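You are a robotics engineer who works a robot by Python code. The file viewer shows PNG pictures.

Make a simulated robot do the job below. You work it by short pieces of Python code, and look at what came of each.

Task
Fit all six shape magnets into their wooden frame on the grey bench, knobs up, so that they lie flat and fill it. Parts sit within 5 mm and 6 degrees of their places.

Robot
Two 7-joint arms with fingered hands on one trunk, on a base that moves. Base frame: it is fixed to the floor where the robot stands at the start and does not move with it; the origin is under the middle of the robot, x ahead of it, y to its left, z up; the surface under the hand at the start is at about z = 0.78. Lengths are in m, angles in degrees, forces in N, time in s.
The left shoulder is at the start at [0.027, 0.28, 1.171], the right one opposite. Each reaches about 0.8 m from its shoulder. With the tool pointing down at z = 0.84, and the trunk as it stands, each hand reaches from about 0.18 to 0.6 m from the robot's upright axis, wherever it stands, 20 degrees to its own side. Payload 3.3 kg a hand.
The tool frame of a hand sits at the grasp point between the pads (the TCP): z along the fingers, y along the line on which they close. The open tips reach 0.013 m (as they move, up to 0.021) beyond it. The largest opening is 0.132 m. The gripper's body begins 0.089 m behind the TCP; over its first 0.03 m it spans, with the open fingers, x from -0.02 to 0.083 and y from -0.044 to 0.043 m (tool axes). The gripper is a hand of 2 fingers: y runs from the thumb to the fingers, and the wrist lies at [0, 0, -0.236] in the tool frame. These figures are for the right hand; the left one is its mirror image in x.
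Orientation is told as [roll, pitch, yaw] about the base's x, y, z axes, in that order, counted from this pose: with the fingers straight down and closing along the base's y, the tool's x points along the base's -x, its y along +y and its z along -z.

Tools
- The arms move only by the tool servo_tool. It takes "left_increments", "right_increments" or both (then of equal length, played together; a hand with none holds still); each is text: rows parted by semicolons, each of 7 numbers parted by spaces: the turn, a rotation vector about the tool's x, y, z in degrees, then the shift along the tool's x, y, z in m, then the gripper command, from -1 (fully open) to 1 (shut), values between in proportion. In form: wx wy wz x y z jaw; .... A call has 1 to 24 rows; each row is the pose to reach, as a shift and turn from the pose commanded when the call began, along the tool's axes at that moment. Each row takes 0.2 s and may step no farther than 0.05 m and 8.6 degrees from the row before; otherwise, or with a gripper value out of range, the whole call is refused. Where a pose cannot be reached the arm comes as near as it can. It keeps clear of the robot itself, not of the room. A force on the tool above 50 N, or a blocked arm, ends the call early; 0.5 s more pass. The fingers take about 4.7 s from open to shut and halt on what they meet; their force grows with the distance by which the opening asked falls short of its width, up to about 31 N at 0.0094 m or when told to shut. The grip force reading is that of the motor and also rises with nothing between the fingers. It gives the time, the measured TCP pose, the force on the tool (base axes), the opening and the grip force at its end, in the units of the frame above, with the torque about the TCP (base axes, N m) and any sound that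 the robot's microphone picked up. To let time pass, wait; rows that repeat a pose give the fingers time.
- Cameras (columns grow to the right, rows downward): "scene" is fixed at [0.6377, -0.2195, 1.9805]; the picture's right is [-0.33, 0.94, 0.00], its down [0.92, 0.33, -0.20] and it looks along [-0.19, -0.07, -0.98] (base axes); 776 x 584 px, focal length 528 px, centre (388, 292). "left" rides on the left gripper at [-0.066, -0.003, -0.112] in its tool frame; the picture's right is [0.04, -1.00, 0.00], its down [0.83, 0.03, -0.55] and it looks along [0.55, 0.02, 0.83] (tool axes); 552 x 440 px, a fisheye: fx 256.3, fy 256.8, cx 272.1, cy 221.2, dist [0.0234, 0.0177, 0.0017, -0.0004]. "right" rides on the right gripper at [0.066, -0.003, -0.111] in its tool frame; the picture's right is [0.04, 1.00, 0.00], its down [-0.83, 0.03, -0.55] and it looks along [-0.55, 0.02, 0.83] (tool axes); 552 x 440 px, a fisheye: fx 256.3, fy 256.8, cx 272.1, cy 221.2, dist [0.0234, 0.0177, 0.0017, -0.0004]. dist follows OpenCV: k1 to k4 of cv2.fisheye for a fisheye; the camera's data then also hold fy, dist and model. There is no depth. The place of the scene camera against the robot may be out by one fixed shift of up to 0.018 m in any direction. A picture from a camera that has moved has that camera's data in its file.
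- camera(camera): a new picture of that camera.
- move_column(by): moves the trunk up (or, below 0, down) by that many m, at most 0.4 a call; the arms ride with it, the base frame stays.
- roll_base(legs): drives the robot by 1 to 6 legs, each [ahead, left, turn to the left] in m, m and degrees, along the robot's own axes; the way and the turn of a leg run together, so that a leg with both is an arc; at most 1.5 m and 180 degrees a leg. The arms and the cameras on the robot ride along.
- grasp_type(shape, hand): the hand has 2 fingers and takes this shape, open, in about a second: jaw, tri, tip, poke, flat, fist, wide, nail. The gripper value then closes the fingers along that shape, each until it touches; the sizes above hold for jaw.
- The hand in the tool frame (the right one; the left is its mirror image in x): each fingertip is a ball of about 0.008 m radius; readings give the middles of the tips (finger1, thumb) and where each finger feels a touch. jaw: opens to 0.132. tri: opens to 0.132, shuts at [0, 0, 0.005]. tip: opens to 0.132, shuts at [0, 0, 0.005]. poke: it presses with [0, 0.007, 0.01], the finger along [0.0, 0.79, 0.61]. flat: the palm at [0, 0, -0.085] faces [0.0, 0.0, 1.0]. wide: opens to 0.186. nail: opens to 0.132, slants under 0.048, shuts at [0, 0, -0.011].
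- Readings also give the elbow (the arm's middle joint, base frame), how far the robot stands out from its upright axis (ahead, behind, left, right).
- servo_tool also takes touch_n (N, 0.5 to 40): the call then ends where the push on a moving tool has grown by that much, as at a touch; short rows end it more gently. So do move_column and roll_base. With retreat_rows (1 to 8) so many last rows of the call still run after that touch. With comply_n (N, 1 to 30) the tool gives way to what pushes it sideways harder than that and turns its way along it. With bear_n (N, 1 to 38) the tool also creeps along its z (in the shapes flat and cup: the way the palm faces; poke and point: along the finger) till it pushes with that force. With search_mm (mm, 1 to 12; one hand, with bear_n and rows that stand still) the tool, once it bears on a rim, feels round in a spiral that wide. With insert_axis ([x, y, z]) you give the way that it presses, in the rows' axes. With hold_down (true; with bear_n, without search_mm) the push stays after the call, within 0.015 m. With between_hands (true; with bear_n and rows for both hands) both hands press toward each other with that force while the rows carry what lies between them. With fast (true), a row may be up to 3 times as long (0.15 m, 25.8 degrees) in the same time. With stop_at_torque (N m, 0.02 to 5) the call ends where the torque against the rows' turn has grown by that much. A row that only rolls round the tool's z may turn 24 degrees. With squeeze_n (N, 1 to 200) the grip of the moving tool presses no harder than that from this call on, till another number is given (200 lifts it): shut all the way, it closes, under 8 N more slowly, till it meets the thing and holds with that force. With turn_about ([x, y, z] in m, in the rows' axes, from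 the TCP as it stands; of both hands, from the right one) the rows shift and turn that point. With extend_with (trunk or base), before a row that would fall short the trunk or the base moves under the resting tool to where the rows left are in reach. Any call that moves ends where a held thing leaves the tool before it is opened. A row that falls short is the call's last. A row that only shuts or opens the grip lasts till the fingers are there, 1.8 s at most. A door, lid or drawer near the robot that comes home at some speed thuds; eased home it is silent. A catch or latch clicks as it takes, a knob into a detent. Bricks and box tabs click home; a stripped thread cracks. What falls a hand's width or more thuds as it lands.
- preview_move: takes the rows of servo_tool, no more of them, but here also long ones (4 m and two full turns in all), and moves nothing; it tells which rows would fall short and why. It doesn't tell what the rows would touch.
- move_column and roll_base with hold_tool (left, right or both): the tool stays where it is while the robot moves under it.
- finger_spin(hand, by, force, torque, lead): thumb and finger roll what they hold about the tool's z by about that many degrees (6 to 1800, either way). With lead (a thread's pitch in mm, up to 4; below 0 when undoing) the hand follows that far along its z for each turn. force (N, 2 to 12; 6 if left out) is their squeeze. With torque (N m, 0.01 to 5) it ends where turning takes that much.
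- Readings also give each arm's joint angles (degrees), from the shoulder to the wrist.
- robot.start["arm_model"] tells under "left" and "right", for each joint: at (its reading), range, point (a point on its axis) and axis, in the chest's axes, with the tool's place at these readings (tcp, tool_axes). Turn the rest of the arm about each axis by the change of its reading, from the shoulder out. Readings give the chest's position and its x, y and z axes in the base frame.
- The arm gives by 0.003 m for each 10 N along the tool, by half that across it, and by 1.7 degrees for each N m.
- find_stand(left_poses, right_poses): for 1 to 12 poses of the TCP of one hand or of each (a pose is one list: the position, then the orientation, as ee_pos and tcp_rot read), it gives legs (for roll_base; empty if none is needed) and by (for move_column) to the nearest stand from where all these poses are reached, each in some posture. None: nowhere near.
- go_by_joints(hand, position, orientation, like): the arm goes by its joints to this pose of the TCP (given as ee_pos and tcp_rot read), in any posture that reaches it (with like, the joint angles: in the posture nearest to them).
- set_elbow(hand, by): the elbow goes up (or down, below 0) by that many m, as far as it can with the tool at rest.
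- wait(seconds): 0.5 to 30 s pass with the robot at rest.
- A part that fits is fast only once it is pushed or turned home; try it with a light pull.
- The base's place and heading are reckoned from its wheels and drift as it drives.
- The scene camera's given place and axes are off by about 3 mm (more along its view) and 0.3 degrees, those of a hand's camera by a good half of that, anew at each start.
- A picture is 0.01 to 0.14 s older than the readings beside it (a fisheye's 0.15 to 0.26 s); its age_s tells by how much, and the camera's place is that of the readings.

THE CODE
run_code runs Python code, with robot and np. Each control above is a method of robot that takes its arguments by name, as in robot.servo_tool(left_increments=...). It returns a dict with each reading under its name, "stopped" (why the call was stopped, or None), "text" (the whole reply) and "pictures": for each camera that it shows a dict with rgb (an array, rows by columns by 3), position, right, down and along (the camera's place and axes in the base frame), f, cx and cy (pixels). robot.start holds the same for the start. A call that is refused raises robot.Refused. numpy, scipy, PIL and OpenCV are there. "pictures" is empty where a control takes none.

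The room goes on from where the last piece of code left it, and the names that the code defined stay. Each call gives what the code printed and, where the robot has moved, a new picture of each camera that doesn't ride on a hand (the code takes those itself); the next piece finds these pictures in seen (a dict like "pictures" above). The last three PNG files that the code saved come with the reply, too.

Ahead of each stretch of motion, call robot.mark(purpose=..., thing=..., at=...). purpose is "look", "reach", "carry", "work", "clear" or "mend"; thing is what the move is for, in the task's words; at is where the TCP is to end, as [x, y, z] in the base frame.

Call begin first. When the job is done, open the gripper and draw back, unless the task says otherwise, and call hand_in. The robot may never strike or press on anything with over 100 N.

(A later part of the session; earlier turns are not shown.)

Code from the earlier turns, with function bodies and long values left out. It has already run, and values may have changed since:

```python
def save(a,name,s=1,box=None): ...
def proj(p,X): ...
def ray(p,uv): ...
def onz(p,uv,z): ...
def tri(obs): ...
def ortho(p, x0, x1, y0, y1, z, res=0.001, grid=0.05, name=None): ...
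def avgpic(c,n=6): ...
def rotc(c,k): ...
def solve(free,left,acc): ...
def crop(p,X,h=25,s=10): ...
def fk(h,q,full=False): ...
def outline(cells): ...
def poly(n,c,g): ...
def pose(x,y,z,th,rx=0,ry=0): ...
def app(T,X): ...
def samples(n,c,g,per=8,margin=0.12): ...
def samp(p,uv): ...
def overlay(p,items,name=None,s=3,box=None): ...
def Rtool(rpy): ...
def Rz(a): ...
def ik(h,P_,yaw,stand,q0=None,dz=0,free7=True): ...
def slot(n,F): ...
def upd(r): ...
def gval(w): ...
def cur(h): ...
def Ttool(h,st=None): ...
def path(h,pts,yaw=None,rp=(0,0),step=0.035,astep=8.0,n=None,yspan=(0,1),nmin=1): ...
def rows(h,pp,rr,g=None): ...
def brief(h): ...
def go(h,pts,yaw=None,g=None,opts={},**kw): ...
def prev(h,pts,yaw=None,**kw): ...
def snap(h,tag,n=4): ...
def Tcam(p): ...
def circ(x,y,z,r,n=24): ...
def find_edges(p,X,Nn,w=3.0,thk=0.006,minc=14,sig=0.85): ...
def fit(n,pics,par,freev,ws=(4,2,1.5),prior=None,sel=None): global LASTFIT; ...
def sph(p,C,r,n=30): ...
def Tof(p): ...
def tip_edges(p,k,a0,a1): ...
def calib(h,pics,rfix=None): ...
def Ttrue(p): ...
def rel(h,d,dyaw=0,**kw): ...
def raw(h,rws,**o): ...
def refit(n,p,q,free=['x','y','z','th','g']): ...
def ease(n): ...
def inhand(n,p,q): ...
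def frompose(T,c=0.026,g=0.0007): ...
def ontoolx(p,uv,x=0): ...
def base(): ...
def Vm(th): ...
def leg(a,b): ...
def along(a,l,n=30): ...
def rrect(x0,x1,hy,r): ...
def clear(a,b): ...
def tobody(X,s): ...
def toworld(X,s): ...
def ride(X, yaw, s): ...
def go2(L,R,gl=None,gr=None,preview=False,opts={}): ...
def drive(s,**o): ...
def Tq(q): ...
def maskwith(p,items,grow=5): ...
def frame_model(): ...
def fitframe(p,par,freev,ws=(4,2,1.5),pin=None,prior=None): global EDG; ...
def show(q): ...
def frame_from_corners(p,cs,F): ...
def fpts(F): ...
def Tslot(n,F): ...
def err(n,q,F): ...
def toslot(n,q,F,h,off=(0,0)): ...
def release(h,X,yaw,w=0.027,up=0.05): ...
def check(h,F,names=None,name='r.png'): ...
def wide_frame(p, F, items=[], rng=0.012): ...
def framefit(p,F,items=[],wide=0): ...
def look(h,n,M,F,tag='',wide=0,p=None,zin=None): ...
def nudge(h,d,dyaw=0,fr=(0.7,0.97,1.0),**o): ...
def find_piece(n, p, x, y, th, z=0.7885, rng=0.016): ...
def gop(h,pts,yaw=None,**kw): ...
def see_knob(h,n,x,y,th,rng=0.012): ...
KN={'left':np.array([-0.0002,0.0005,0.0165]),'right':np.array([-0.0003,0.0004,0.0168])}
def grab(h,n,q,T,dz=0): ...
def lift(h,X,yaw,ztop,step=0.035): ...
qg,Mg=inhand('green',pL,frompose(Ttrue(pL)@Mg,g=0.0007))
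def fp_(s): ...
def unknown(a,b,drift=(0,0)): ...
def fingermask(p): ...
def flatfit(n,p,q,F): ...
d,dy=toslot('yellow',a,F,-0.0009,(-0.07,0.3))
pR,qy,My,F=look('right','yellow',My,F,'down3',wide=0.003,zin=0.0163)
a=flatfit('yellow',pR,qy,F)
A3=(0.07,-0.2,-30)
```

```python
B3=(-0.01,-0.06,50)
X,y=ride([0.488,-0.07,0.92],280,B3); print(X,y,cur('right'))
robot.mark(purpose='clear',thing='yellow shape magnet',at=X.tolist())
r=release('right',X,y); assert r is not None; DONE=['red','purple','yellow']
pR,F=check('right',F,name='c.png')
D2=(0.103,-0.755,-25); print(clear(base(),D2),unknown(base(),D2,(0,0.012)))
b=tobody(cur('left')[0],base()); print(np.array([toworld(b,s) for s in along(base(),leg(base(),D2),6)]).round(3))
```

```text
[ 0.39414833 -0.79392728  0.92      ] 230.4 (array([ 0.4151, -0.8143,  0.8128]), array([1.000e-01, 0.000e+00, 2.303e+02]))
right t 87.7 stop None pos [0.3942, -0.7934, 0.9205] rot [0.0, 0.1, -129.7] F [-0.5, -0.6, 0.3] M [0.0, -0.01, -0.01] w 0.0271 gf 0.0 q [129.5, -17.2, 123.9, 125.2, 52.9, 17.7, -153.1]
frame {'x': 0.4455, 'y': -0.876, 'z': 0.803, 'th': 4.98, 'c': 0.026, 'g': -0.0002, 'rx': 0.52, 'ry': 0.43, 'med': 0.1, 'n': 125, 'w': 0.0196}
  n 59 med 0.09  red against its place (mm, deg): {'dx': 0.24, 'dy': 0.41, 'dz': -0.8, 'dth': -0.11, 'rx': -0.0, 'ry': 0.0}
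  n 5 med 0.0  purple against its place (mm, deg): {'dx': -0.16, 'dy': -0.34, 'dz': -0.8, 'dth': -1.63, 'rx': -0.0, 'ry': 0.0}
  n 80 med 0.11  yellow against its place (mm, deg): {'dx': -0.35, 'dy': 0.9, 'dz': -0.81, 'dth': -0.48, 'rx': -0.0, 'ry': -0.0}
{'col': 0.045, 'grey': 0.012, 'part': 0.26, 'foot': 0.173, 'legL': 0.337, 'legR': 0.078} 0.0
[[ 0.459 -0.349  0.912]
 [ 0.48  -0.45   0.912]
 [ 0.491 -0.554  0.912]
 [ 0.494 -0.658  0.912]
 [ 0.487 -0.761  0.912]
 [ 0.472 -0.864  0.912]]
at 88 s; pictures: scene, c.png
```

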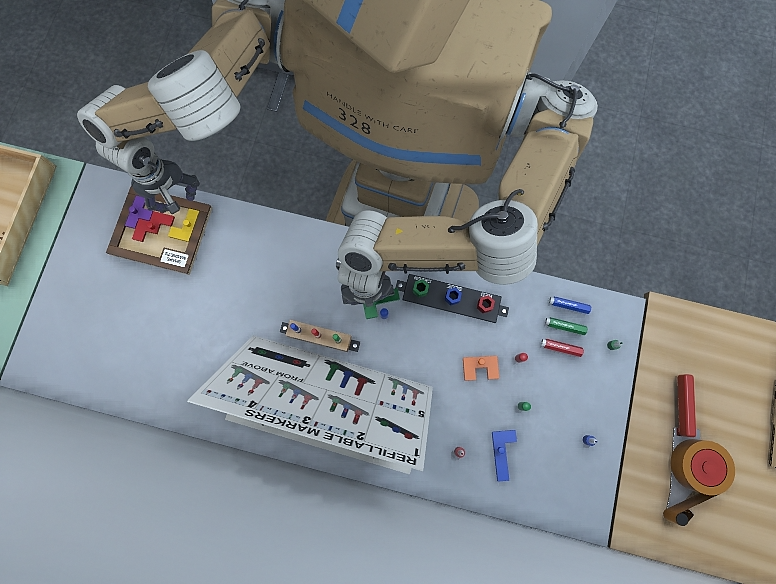

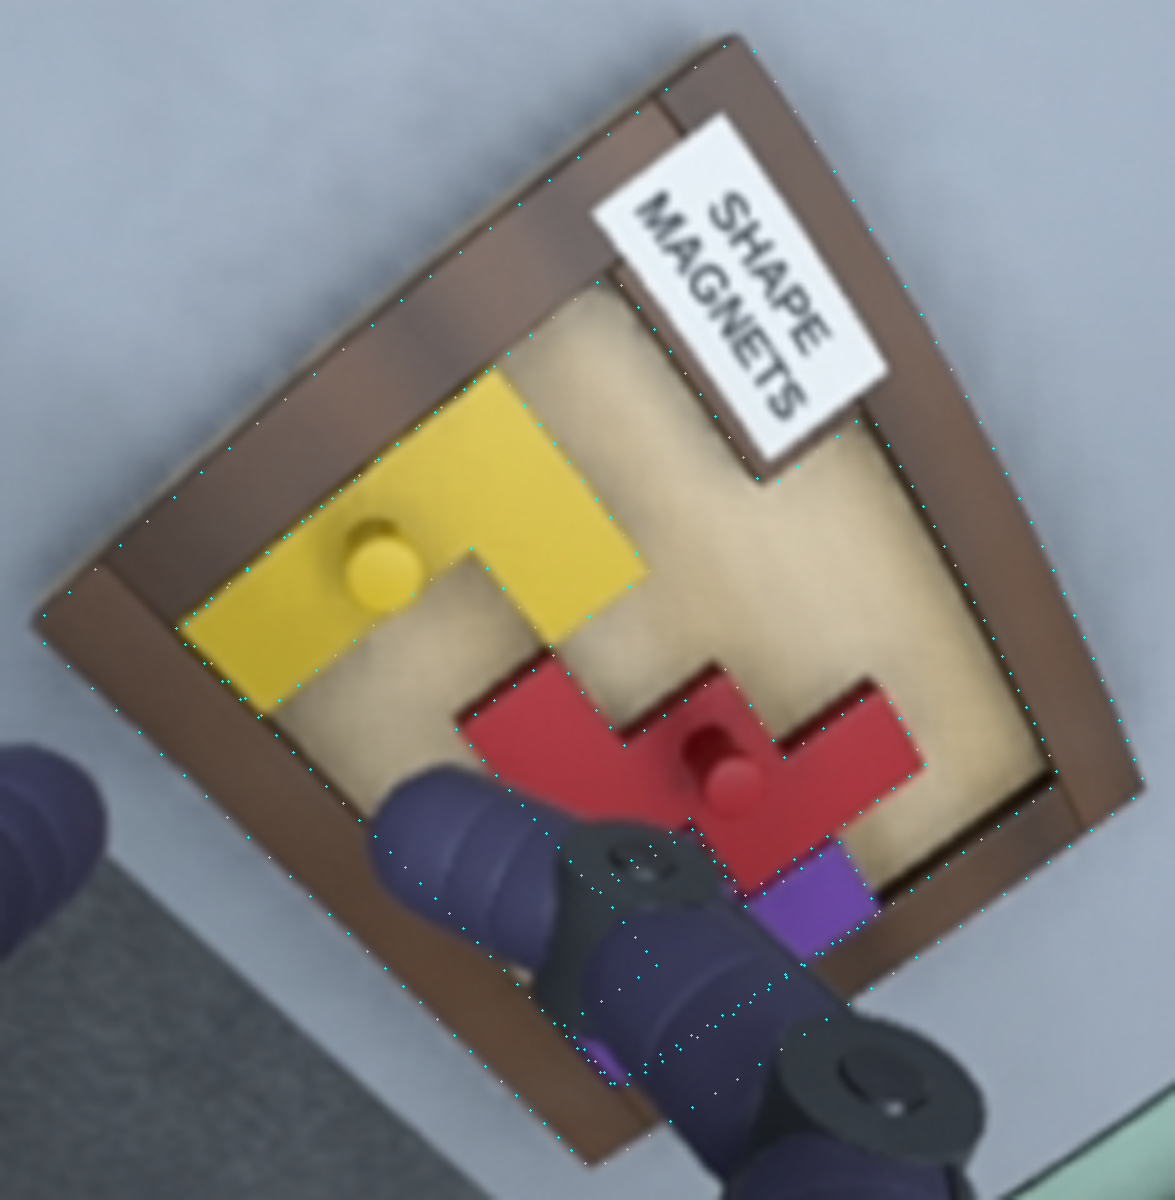

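```python
robot.mark(purpose='carry',thing='green shape magnet',at=[0.472,-0.862,0.814])
r=drive(D2)
pL,qg,Mg,F=look('left','green',Mg,dict(F,z=0.8005,rx=0,ry=0),'over frame',wide=0.015,zin=0.0154)
```

```text
leg [  0.098  -0.336 -25.4  ] -> [  0.0988  -0.755  -24.7   ] None
left t 91.2 stop None pos [0.4699, -0.8674, 0.9124] rot [-0.2, 0.4, -174.4] F [-0.5, -0.7, 0.6] M [-0.02, -0.01, -0.01] w 0.0073 gf 4.2 q [113.0, -2.5, -109.3, 87.9, -70.8, 21.3, 120.9]
right t 91.2 stop None pos [0.2228, -1.2442, 0.9208] rot [-0.1, 0.1, -154.9] F [0.1, 0.2, -0.2] M [0.02, -0.05, 0.0] w 0.0271 gf 0.0 q [135.3, -12.6, 132.7, 125.5, 42.3, 18.8, -154.6]
green {'x': 0.471, 'y': -0.8702, 'z': 0.8965, 'th': 95.52, 'rx': 0.06, 'ry': 0.58, 'c': 0.026, 'g': 0.0008, 'med': 0.16, 'n': 63} in tool [-0.96 -0.09 15.41]
frame {'x': 0.4457, 'y': -0.8827, 'z': 0.7995, 'th': 5.08, 'c': 0.026, 'g': -0.0002, 'rx': 0.09, 'ry': -0.04, 'med': 0.11, 'n': 119, 'w': 0.0196} {0: (9, 0.09), 1: (9, 0.11), 3: (6, 0.98), 4: (4, 0.0), 5: (18, -0.0), 10: (24, 0.11), 12: (19, 0.04), 13: (30, -0.2)}
  (n 84 med 0.19)  red against its place (mm, deg): {'dx': 0.58, 'dy': -0.46, 'dz': -0.8, 'dth': 0.22, 'rx': 0.0, 'ry': -0.0}
  (n 80 med 0.26)  purple against its place (mm, deg): {'dx': 0.5, 'dy': -0.37, 'dz': -0.8, 'dth': -0.37, 'rx': 0.0, 'ry': -0.0}
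  (n 75 med 0.19)  yellow against its place (mm, deg): {'dx': 0.1, 'dy': 0.16, 'dz': -0.8, 'dth': -0.36, 'rx': 0.0, 'ry': -0.0}
  green against its place (mm, deg): {'dx': 0.32, 'dy': -2.68, 'dz': 96.89, 'dth': 0.44, 'rx': 0.02, 'ry': 0.61}
at 91 s; pictures: scene, r.png
```

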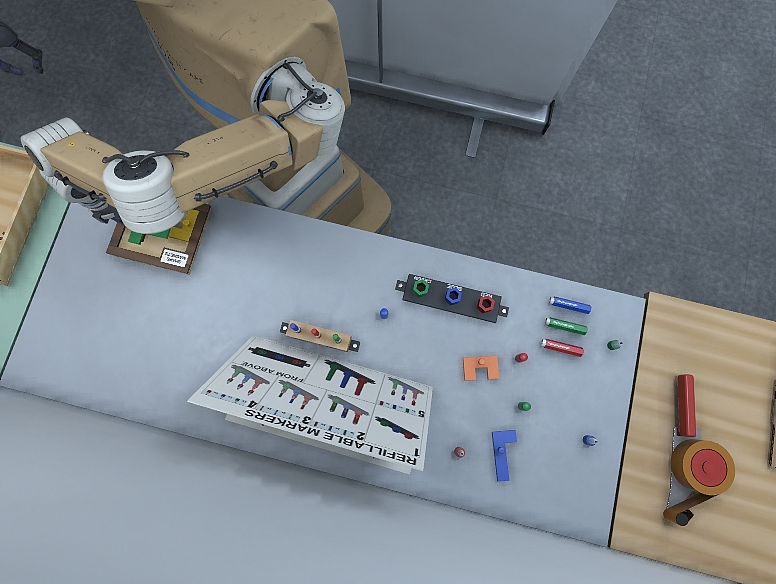

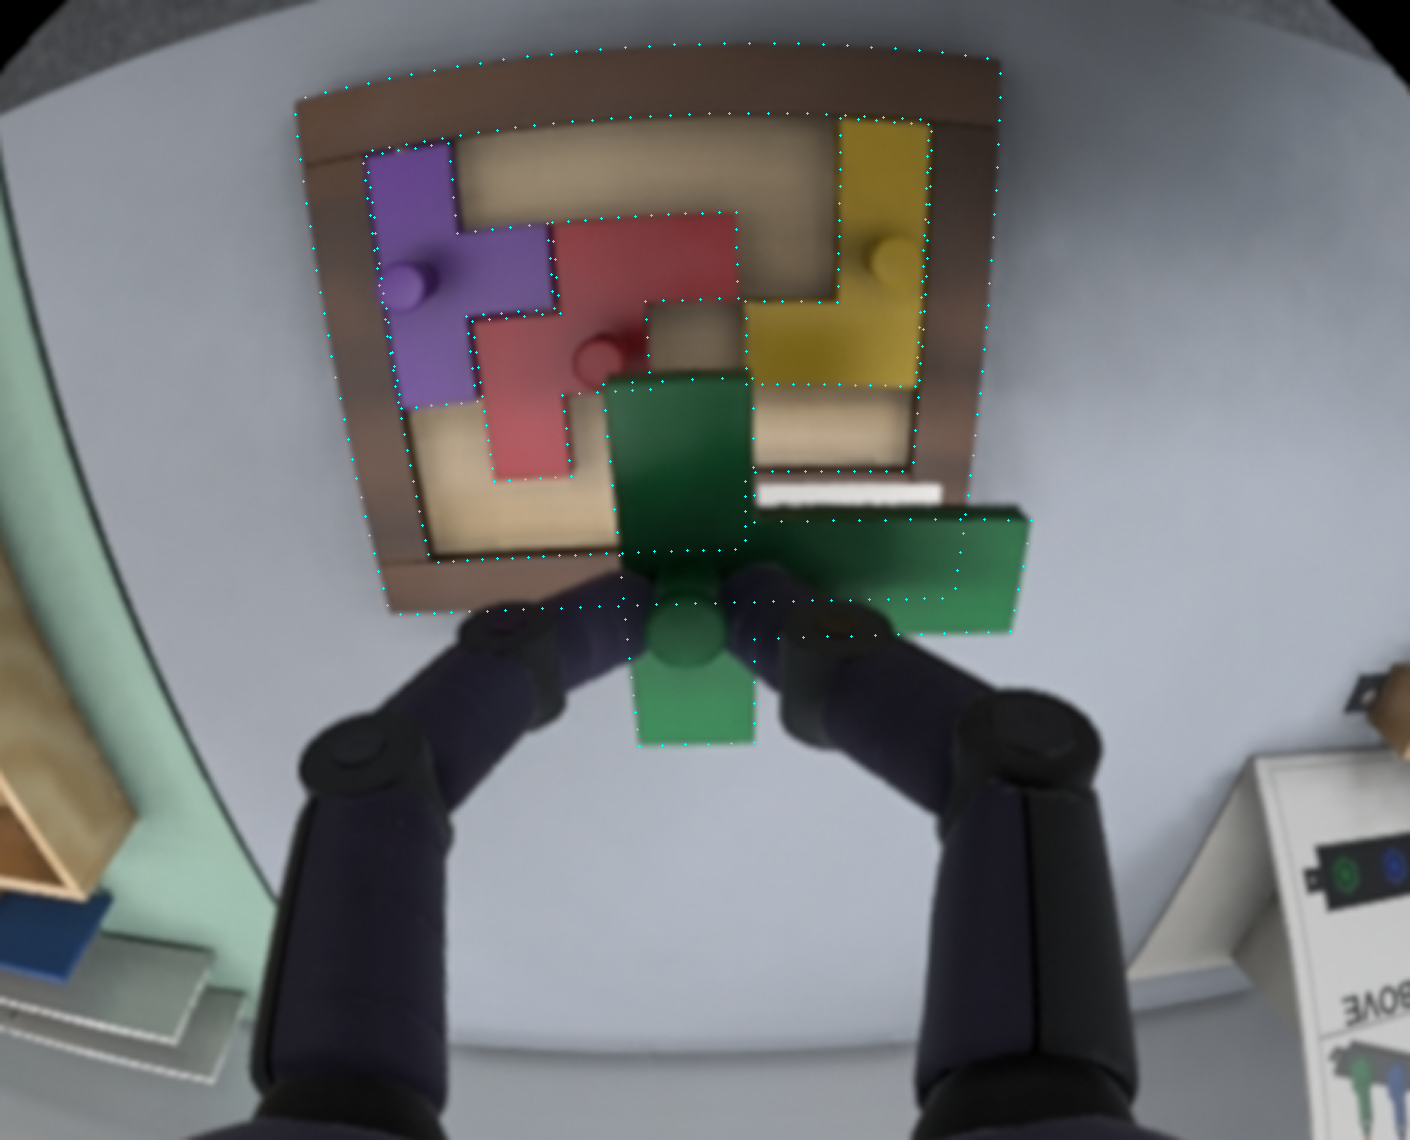

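```python
def ease(n):
    v=np.ones(n); 
    for i,a in enumerate([0.35,0.7][:n]): v[i]=min(v[i],a)
    for i,a in enumerate(([0.015,0.1,0.35,0.7] if n>=7 else [0.06,0.3,0.65])[:n-1]): v[-1-i]=min(v[-1-i],a)
    return np.cumsum(v)/v.sum()
d,dy=toslot('green',qg,F,0.010,(-0.15,-0.35)); p0,r0=cur('left')
r=gop('left',[p0+[d[0],d[1],d[2]/3],p0+d],r0[2]+dy,rp=None,step=0.02)
pL,qg,Mg,F=look('left','green',Mg,F,'hover',wide=0.005,zin=0.0154)
```

```text
green against its place (mm, deg): {'dx': 0.32, 'dy': -2.68, 'dz': 96.89, 'dth': 0.44, 'rx': 0.02, 'ry': 0.61}
left t 93.8 stop None pos [0.4707, -0.8651, 0.8267] rot [-0.3, 0.3, -174.8] F [-0.3, -0.4, -0.1] M [0.02, 0.02, 0.0] w 0.0073 gf 5.3 q [101.5, -4.3, -114.9, 84.3, -65.7, 11.7, 118.9]
green {'x': 0.4705, 'y': -0.868, 'z': 0.8121, 'th': 95.15, 'rx': 0.37, 'ry': 0.55, 'c': 0.026, 'g': 0.0008, 'med': 0.18, 'n': 67} in tool [-0.88 -0.17 15.5 ]
frame {'x': 0.4468, 'y': -0.8827, 'z': 0.8016, 'th': 5.07, 'c': 0.026, 'g': -0.0002, 'rx': 0.14, 'ry': 0.07, 'med': 0.09, 'n': 81, 'w': 0.0196} {0: (3, -0.01), 1: (1, -0.01), 5: (17, 0.01), 10: (18, 0.0), 11: (16, 0.01), 12: (19, 0.0), 13: (7, 0.2)}
  (n 64 med 0.11)  red against its place (mm, deg): {'dx': 0.97, 'dy': -0.65, 'dz': -0.8, 'dth': -0.1, 'rx': -0.0, 'ry': 0.0}
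  (n 75 med 0.10)  purple against its place (mm, deg): {'dx': 0.54, 'dy': -0.78, 'dz': -0.8, 'dth': -0.41, 'rx': 0.0, 'ry': 0.0}
  (n 52 med 0.18)  yellow against its place (mm, deg): {'dx': 0.17, 'dy': 0.5, 'dz': -0.8, 'dth': -0.1, 'rx': 0.0, 'ry': 0.0}
  green against its place (mm, deg): {'dx': -1.16, 'dy': -0.39, 'dz': 10.44, 'dth': 0.08, 'rx': 0.28, 'ry': 0.46}
at 94 s; pictures: scene, r.png
```

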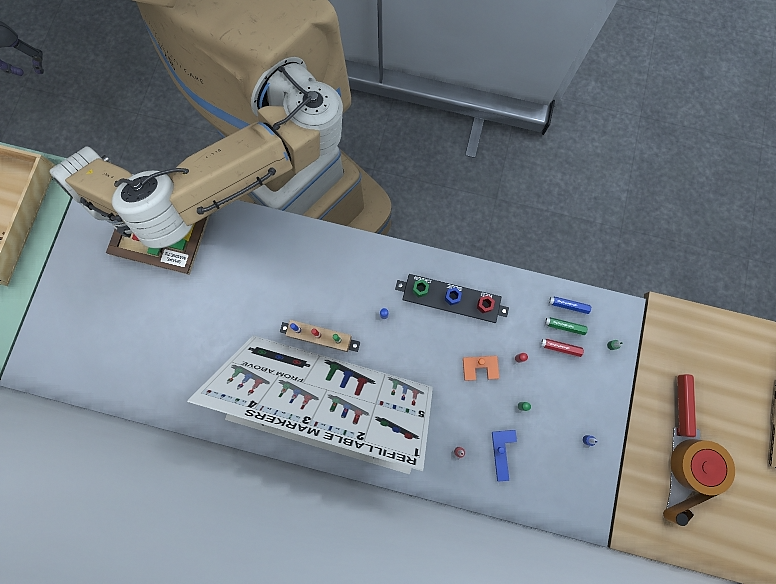

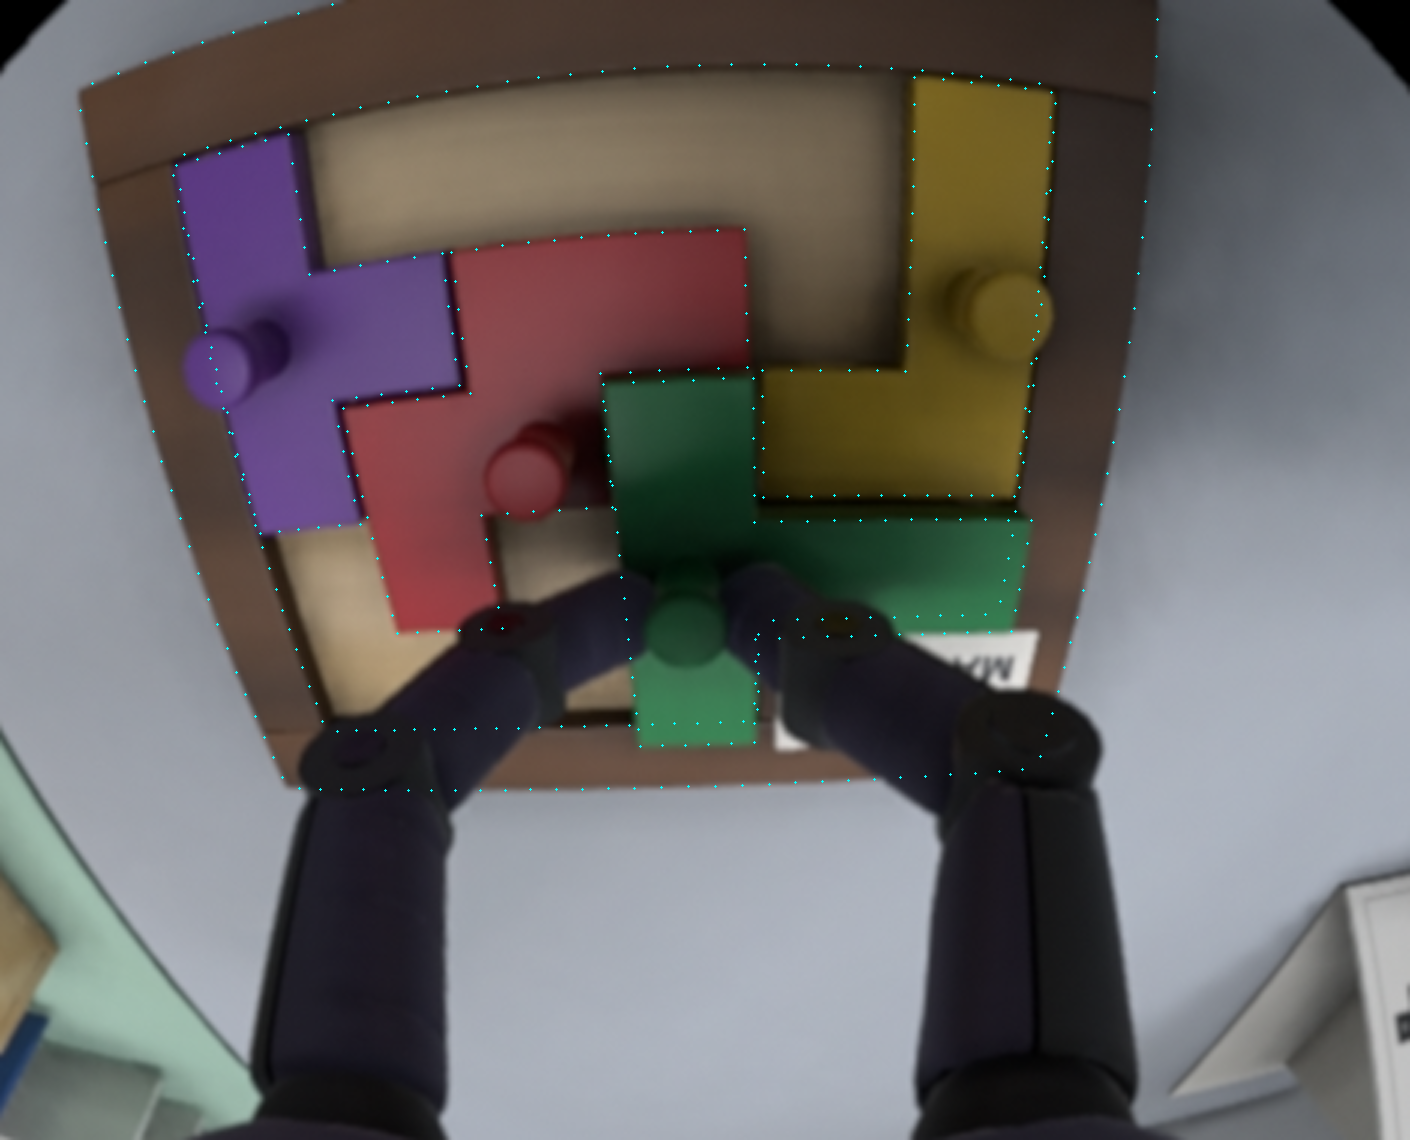

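```python
def insert(h,n,q,F,off,zend=-0.002,turn=1.0,touch=2.0):
    d,dy=toslot(n,q,F,zend,off); p0,r0=cur(h); dz=d[2]
    zs=[-0.0008,-0.0018,-0.0028]
    while zs[-1]>dz+0.0016: zs.append(zs[-1]-0.0014)
    zs.append(dz); fr=[0.9]+[1]*(len(zs)-1)
    pp=np.array([p0+[d[0]*f,d[1]*f,z] for f,z in zip(fr,zs)]); rr=np.array([r0+[0,0,dy*turn*f] for f in fr])
    r=upd(robot.servo_tool(**{h+'_increments':rows(h,pp,rr)},touch_n=touch)); print(len(zs),'rows'); brief(h); return r
r=insert('left','green',qg,F,(0.15,-0.45),turn=0)
pL,qg,Mg,F=look('left','green',Mg,F,'down',wide=0.003,zin=0.0154)
```

```text
green against its place (mm, deg): {'dx': -1.16, 'dy': -0.39, 'dz': 10.44, 'dth': 0.08, 'rx': 0.28, 'ry': 0.46}
10 rows
left t 96.4 stop stopped in row 10 (left hand): the force on the tool changed by as much as was asked; the commanded pose now lies on the row's line, as far along as the tool got pos [0.4717, -0.8657, 0.8151] rot [-0.3, 0.3, -174.8] F [-0.3, 0.2, 0.8] M [-0.01, 0.05, -0.02] w 0.0073 gf 4.4 q [100.0, -4.7, -115.8, 82.9, -64.9, 10.9, 118.1]
green {'x': 0.4709, 'y': -0.8674, 'z': 0.7998, 'th': 94.81, 'rx': 0.14, 'ry': 0.75, 'c': 0.026, 'g': 0.0008, 'med': 0.15, 'n': 67} in tool [-1.02 -0.52 15.45]
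frame {'x': 0.4454, 'y': -0.8809, 'z': 0.7998, 'th': 5.08, 'c': 0.026, 'g': -0.0002, 'rx': 0.15, 'ry': 0.01, 'med': 0.09, 'n': 79, 'w': 0.0196} {0: (2, -0.04), 1: (3, 0.19), 5: (16, 0.02), 10: (18, 0.0), 11: (18, 0.01), 12: (17, 0.01), 13: (5, 0.12)}
  (n 62 med 0.20)  red against its place (mm, deg): {'dx': 0.98, 'dy': -1.1, 'dz': -0.8, 'dth': -0.28, 'rx': 0.0, 'ry': -0.0}
  (n 75 med 0.18)  purple against its place (mm, deg): {'dx': 0.51, 'dy': -0.87, 'dz': -0.8, 'dth': -0.48, 'rx': -0.0, 'ry': -0.0}
  (n 59 med 0.21)  yellow against its place (mm, deg): {'dx': 0.18, 'dy': 0.56, 'dz': -0.8, 'dth': -0.2, 'rx': -0.0, 'ry': -0.0}
  green against its place (mm, deg): {'dx': 0.55, 'dy': -1.9, 'dz': -0.03, 'dth': -0.27, 'rx': 0.06, 'ry': 0.73}
at 96 s; pictures: scene, r.png
```

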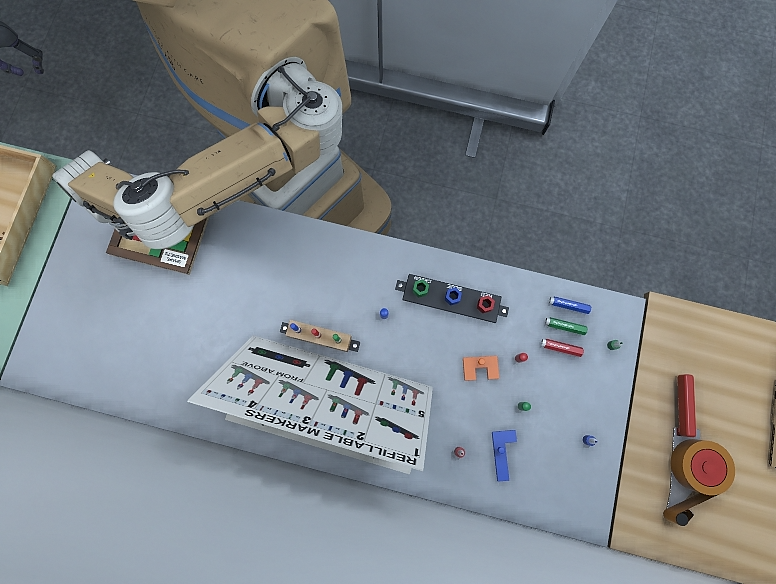

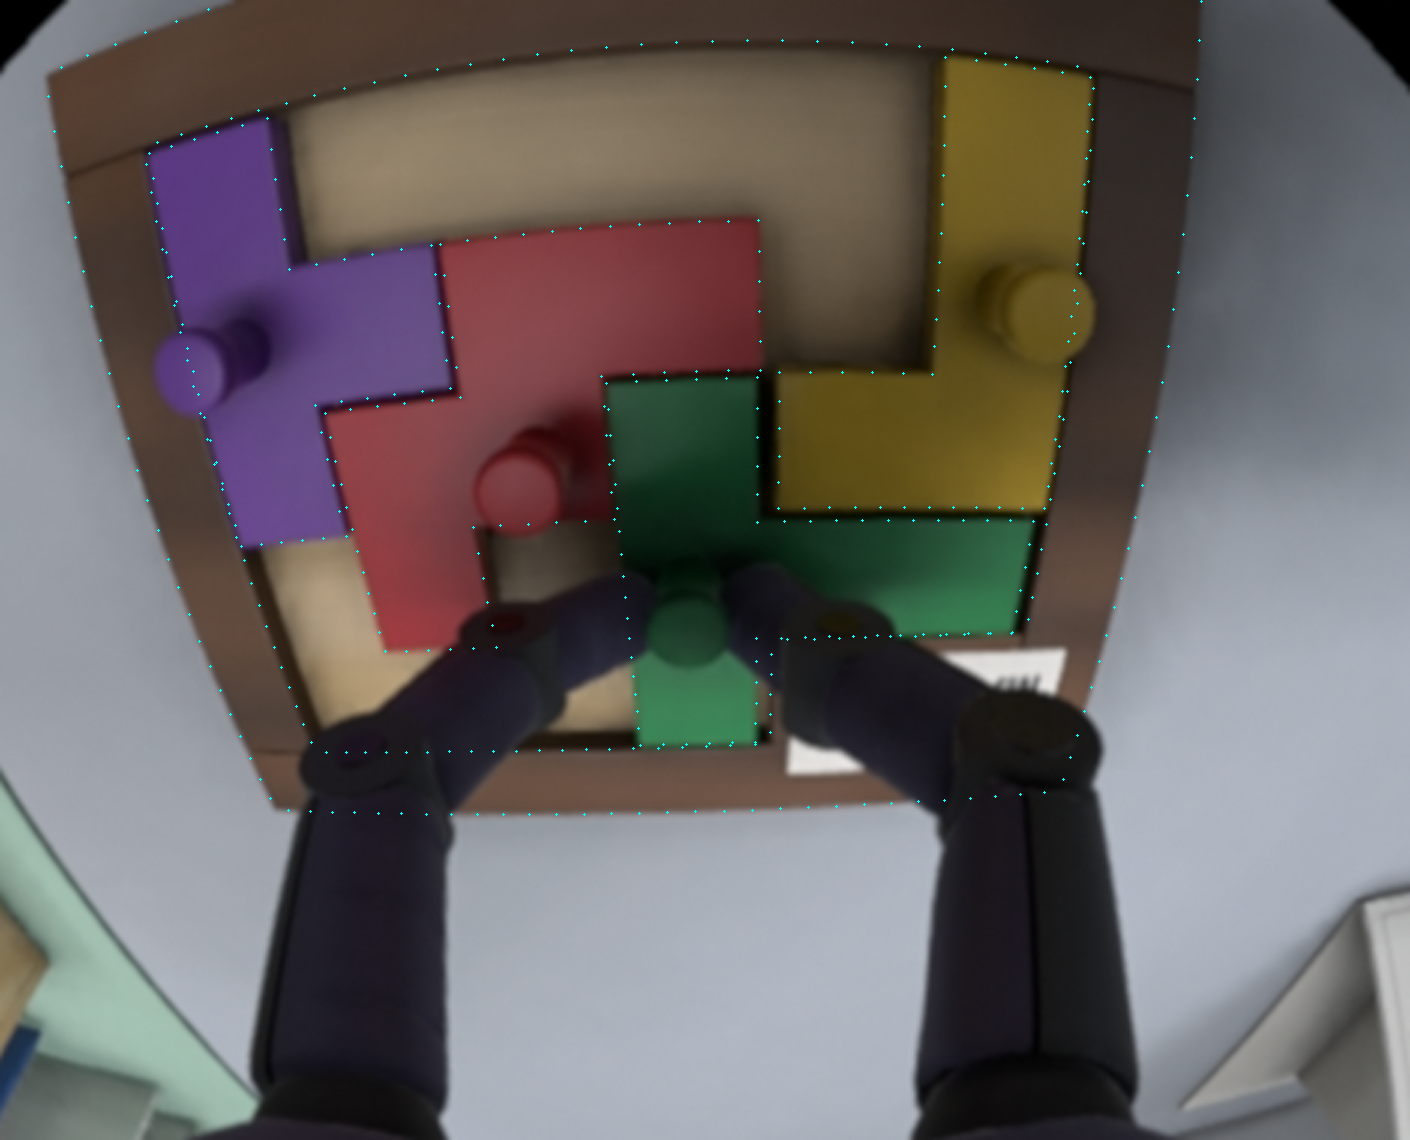

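```python
d,dy=toslot('green',qg,F,0,(0.45,0.3)); d[2]=0
r=nudge('left',d,0,fr=(0.5,0.9,0.99,1.0))
pL,qg,Mg,F=look('left','green',Mg,F,'down2',wide=0.003,zin=0.0154)
for yw in (158,): 
    for z in (0.8,0.9): print(ik('left',[0.654,0.028,z],yw,A3))
print(clear(base(),A3),unknown(base(),A3,(0,0.012)))
```

```text
green against its place (mm, deg): {'dx': 0.55, 'dy': -1.9, 'dz': -0.03, 'dth': -0.27, 'rx': 0.06, 'ry': 0.73}
left t 97.3 stop None pos [0.4703, -0.8642, 0.8156] rot [-0.3, 0.3, -174.8] F [-0.6, 0.3, 0.0] M [-0.04, -0.02, 0.05] w 0.0073 gf 4.3 q [100.0, -4.2, -115.5, 83.8, -65.1, 10.5, 118.5]
green {'x': 0.4709, 'y': -0.8658, 'z': 0.8008, 'th': 94.92, 'rx': 0.0, 'ry': 1.12, 'c': 0.026, 'g': 0.0007, 'med': 0.12, 'n': 65} in tool [-0.69 -0.34 15.56]
frame {'x': 0.4459, 'y': -0.8806, 'z': 0.8005, 'th': 5.14, 'c': 0.026, 'g': -0.0002, 'rx': 0.15, 'ry': 0.03, 'med': 0.1, 'n': 78, 'w': 0.0196} {0: (2, 0.04), 1: (3, -0.0), 5: (15, 0.01), 10: (18, 0.01), 11: (18, 0.0), 12: (17, 0.01), 13: (5, 0.13)}
  (n 61 med 0.19)  red against its place (mm, deg): {'dx': 1.04, 'dy': -1.24, 'dz': -0.8, 'dth': -0.31, 'rx': 0.0, 'ry': 0.0}
  (n 75 med 0.16)  purple against its place (mm, deg): {'dx': 0.52, 'dy': -0.92, 'dz': -0.8, 'dth': -0.52, 'rx': -0.0, 'ry': -0.0}
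  (n 51 med 0.23)  yellow against its place (mm, deg): {'dx': 0.2, 'dy': 0.53, 'dz': -0.8, 'dth': -0.18, 'rx': 0.0, 'ry': 0.0}
  green against its place (mm, deg): {'dx': 0.31, 'dy': -0.48, 'dz': 0.24, 'dth': -0.22, 'rx': -0.05, 'ry': 1.1}
(array([  96.,   58., -115.,   78.,  -69.,    7.,   29.]), 0.0)
(array([ 115.,   59., -120.,   83.,  -82.,   13.,   30.]), 0.0)
{'col': 0.047, 'grey': 0.011, 'part': 0.254, 'foot': 0.17, 'legL': 0.176, 'legR': 0.081} 0.0
at 97 s; pictures: scene, r.png
```

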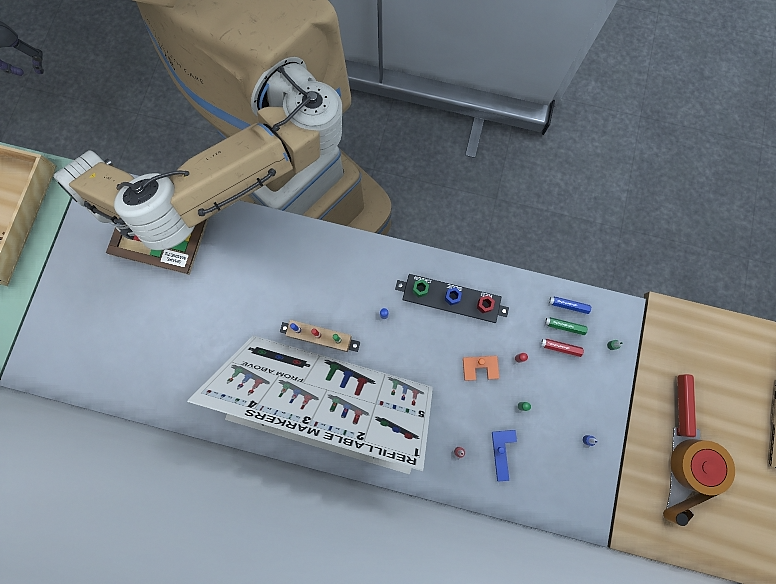

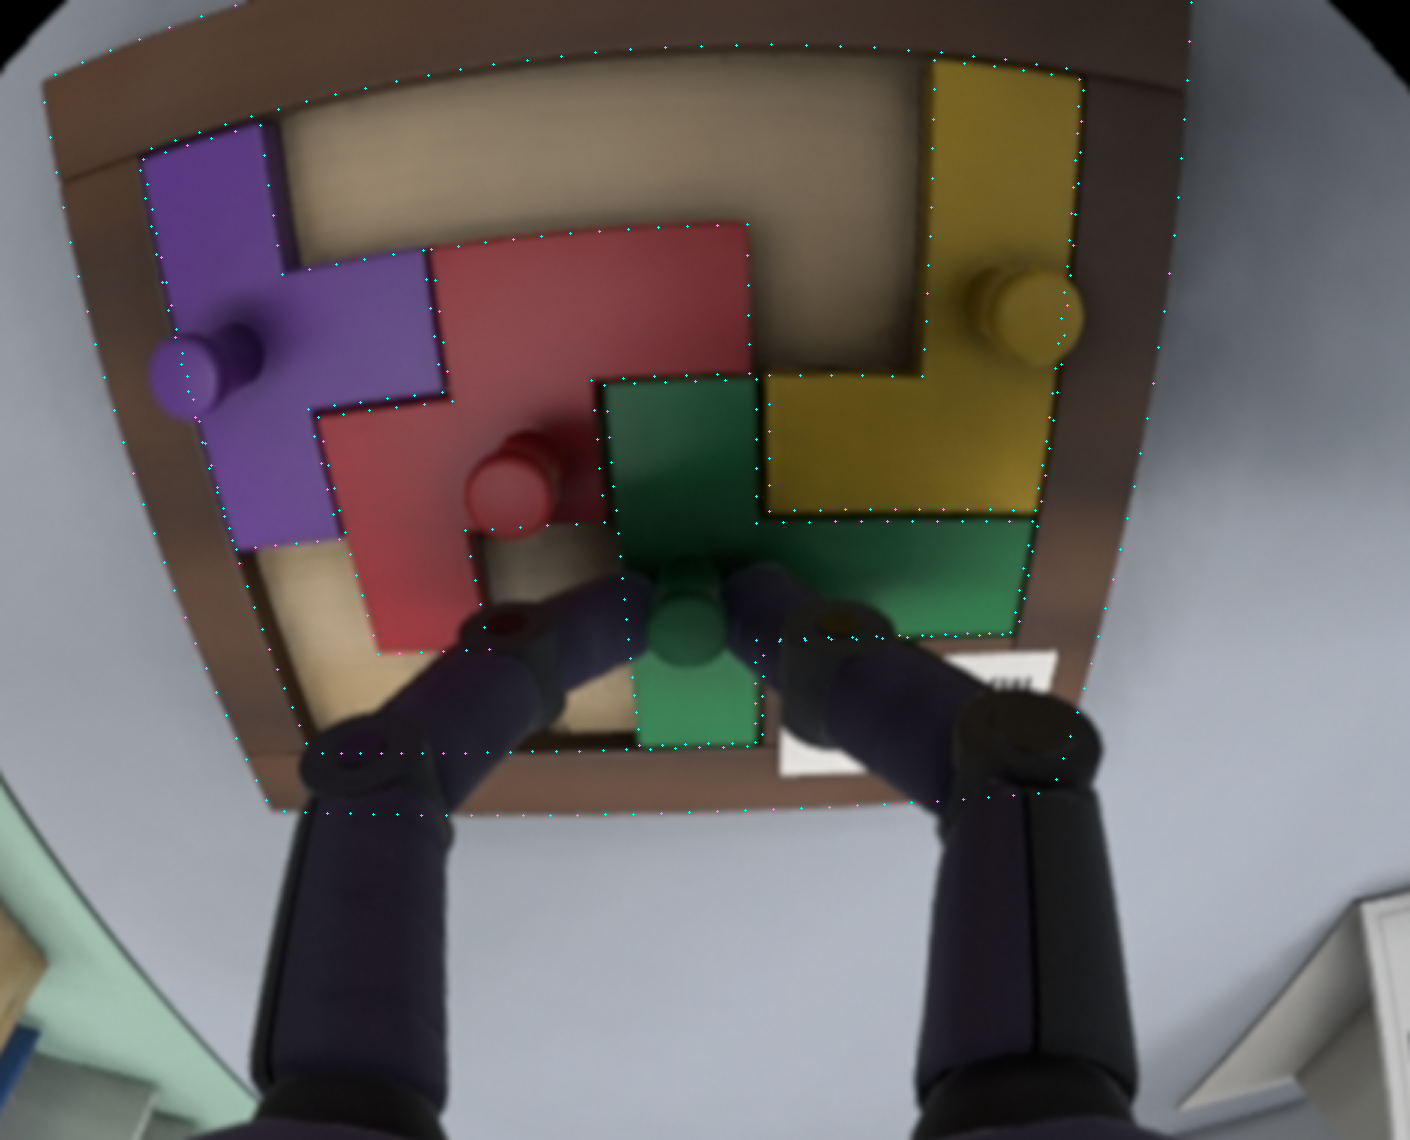

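```python
robot.mark(purpose='clear',thing='green shape magnet',at=[0.46,-0.83,0.92])
r=release('left',np.array([0.46,-0.83,0.92]),193); assert r is not None; DONE=['red','purple','yellow','green']
pL,F=check('left',F,name='c.png')
```

```text
left t 100.5 stop None pos [0.4606, -0.8277, 0.9202] rot [0.5, 0.3, -167.1] F [0.2, -0.3, -0.5] M [-0.03, -0.02, -0.03] w 0.028 gf 0.1 q [114.9, 5.1, -107.4, 101.8, -70.3, 18.7, 134.1]
frame {'x': 0.4465, 'y': -0.8794, 'z': 0.8029, 'th': 5.1, 'c': 0.026, 'g': -0.0002, 'rx': 0.38, 'ry': 0.02, 'med': 0.13, 'n': 129, 'w': 0.0196}
  n 96 med 0.19  red against its place (mm, deg): {'dx': 0.98, 'dy': -0.68, 'dz': -0.8, 'dth': -0.39, 'rx': 0.0, 'ry': -0.0}
  n 77 med 0.2  purple against its place (mm, deg): {'dx': 0.57, 'dy': -0.57, 'dz': -0.8, 'dth': -0.79, 'rx': -0.0, 'ry': -0.0}
  n 80 med 0.1  yellow against its place (mm, deg): {'dx': 0.19, 'dy': 0.18, 'dz': -0.8, 'dth': -0.34, 'rx': 0.0, 'ry': -0.0}
  n 89 med 0.22  green against its place (mm, deg): {'dx': 0.28, 'dy': -0.06, 'dz': -0.8, 'dth': 0.1, 'rx': 0.0, 'ry': 0.0}
at 101 s; pictures: scene, c.png
```

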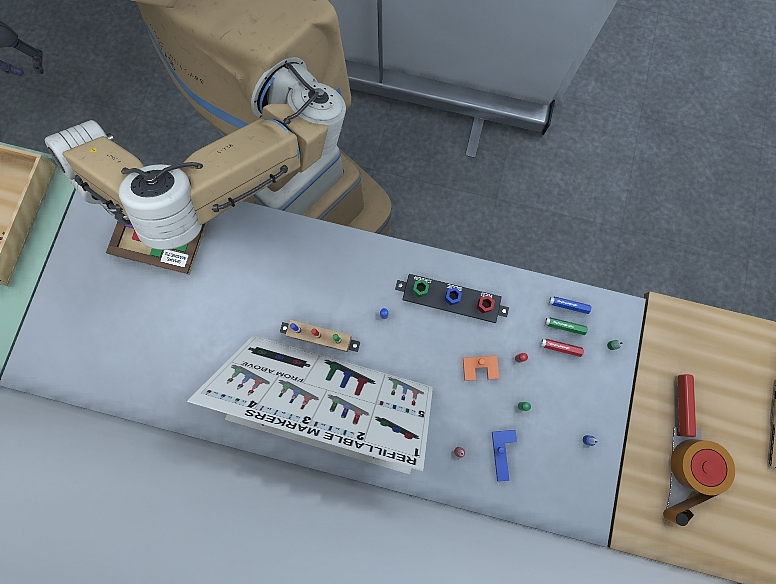

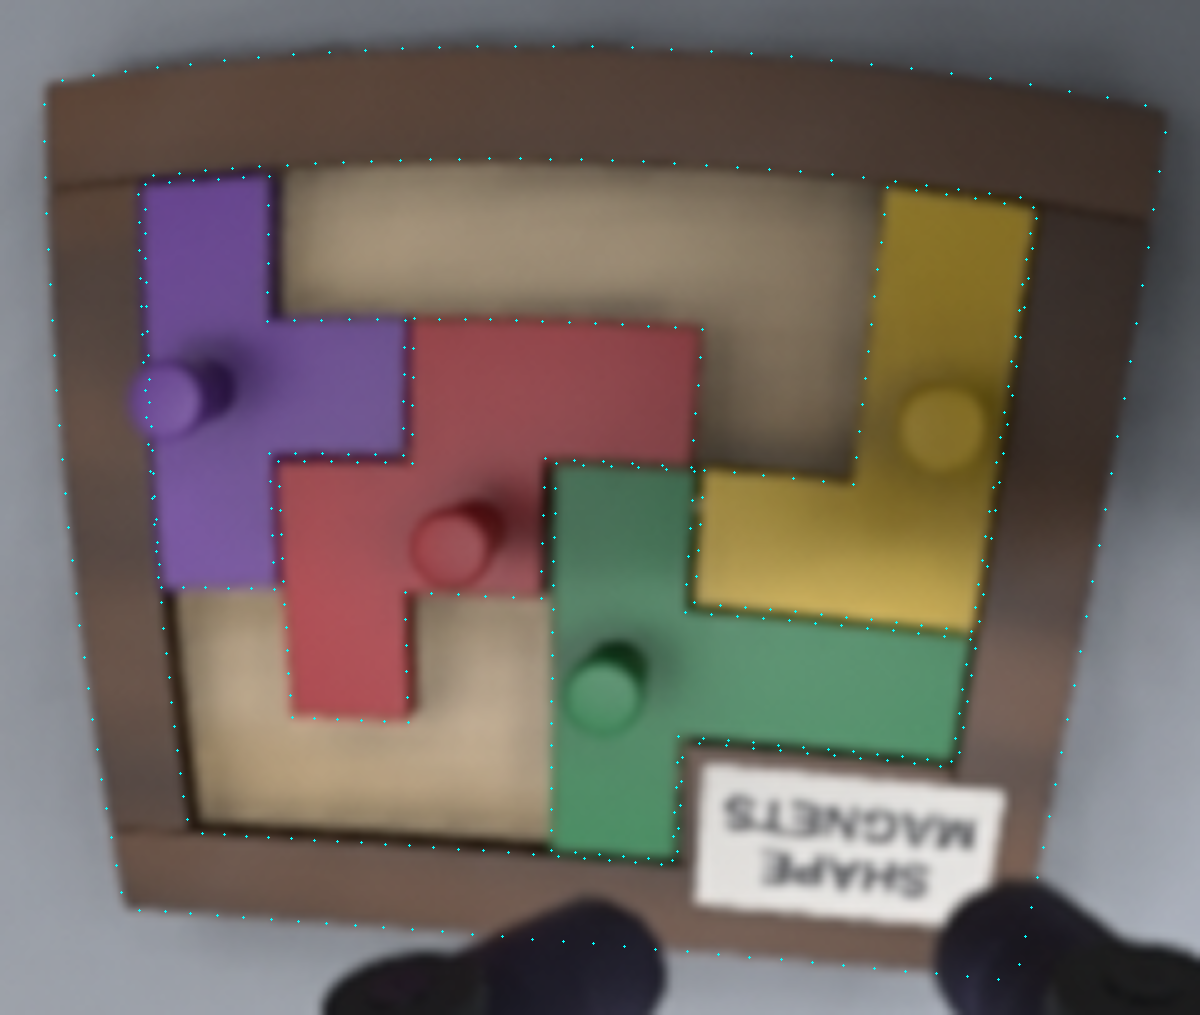

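```python
A3=(0.065,-0.17,-30); print(clear(base(),A3),ik('left',[0.654,0.028,0.8],188,A3))
robot.mark(purpose='reach',thing='blue shape magnet',at=[0.654,0.025,0.803])
r=drive(A3)
pL=fingermask(snap('left','A3')); qo=find_piece('orange',pL,0.487,-0.075,22.6,rng=0.02)
overlay(pL,[('orange',qo)],'l.png',2)
```

```text
{'col': 0.05, 'grey': 0.013, 'part': 0.253, 'foot': 0.17, 'legL': 0.154, 'legR': 0.081} (array([  95.,   53., -113.,   76.,  -70.,    7.,   61.]), 0.0)
leg [-0.298  0.504 -5.4  ] -> [  0.0675  -0.1693 -30.2   ] None
left t 104.1 stop None pos [0.4175, -0.2767, 0.9189] rot [0.5, 0.3, -172.8] F [-0.7, 0.4, 1.1] M [-0.02, 0.02, 0.0] w 0.028 gf 0.1 q [114.8, 5.1, -107.4, 101.7, -70.3, 18.6, 134.1]
right t 104.1 stop None pos [0.1421, -0.6648, 0.9205] rot [-0.1, -0.1, -160.3] F [0.2, -0.1, 0.0] M [0.02, -0.03, 0.0] w 0.0271 gf 0.1 q [135.4, -12.7, 132.7, 125.5, 42.3, 18.9, -154.5]
orange {'x': 0.4914, 'y': -0.075, 'z': 0.7885, 'th': 22.01, 'c': 0.026, 'g': 0.0008, 'rx': 0, 'ry': 0, 'med': 0.04, 'n': 31}
at 104 s; pictures: scene, l.png
```

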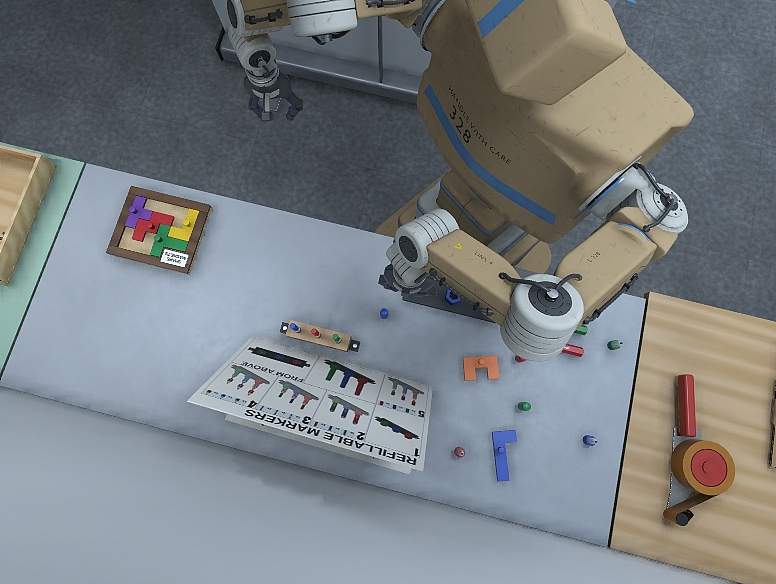

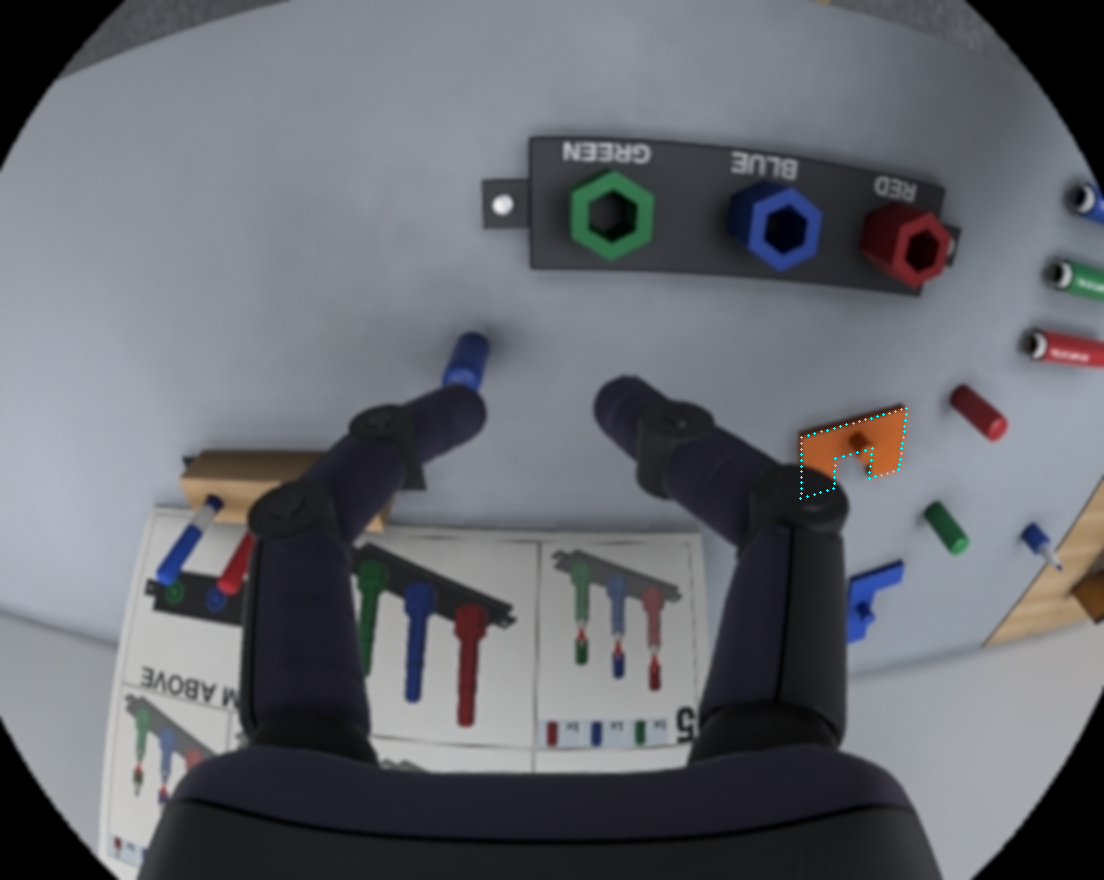

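```python
r=gop('left',[[0.53,-0.04,0.915],[0.658,0.019,0.90],[0.658,0.019,0.836]],188,step=0.04)
pL,qb,T=see_knob('left','blue',0.658,0.019,23.5)
k=app(np.linalg.inv(T),[qb['x'],qb['y'],qb['z']]); Mb=None
if qb['n']>50 and qb['med']<0.2 and np.hypot(k[0],k[1])<0.012:
    KN['left']=np.array([0.0,0.0003,0.0166]); qb,Mb=grab('left','blue',qb,T)
```

```text
left t 108.1 stop None pos [0.6565, 0.0208, 0.8357] rot [0.0, -0.1, -172.2] F [0.2, -0.1, -0.2] M [0.02, 0.01, -0.03] w 0.028 gf 0.0 q [108.3, 52.1, -126.7, 81.8, -67.9, 13.2, 67.0]
blue {'x': 0.658, 'y': 0.0236, 'z': 0.788, 'th': 23.64, 'c': 0.026, 'g': 0.0007, 'rx': 0, 'ry': 0, 'med': 0.07, 'n': 81}
knob in tool mm [-0.63 -4.79 49.87]
left t 109.9 stop None pos [0.6554, 0.0244, 0.8035] rot [0.0, -0.1, -172.2] F [0.3, -0.1, 0.1] M [-0.01, 0.02, -0.02] w 0.028 gf 0.1 q [101.3, 53.0, -123.0, 79.9, -65.7, 9.9, 65.4]
knob in tool [ 0.7  -0.04 17.27] None
left t 111.3 stop None pos [0.6554, 0.0245, 0.8034] rot [0.0, -0.1, -172.2] F [-0.5, 0.5, 0.2] M [-0.01, -0.02, 0.02] w 0.0097 gf 9.6 q [101.3, 53.0, -123.0, 79.9, -65.7, 9.9, 65.4]
  tips [[0.0006, 0.0117, 0.0054], [-0.0003, -0.0114, 0.004]] touch [[0.0006, 0.0063, 0.0045], [0.0013, -0.0072, 0.0043]] None
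{'x': 0.6584, 'y': 0.0228, 'z': 0.79, 'th': 23.78, 'c': 0.026, 'g': 0.0008, 'rx': 0, 'ry': 0, 'med': 0.08, 'n': 72}
blue {'x': 0.6584, 'y': 0.0228, 'z': 0.7898, 'th': 23.82, 'c': 0.026, 'g': 0.0008, 'rx': 0.69, 'ry': 0.08, 'med': 0.07, 'n': 72} knob base in tool mm [ 1.27  0.39 15.49] neck [1.27 0.51 4.49]
at 111 s; pictures: scene, h.png
```

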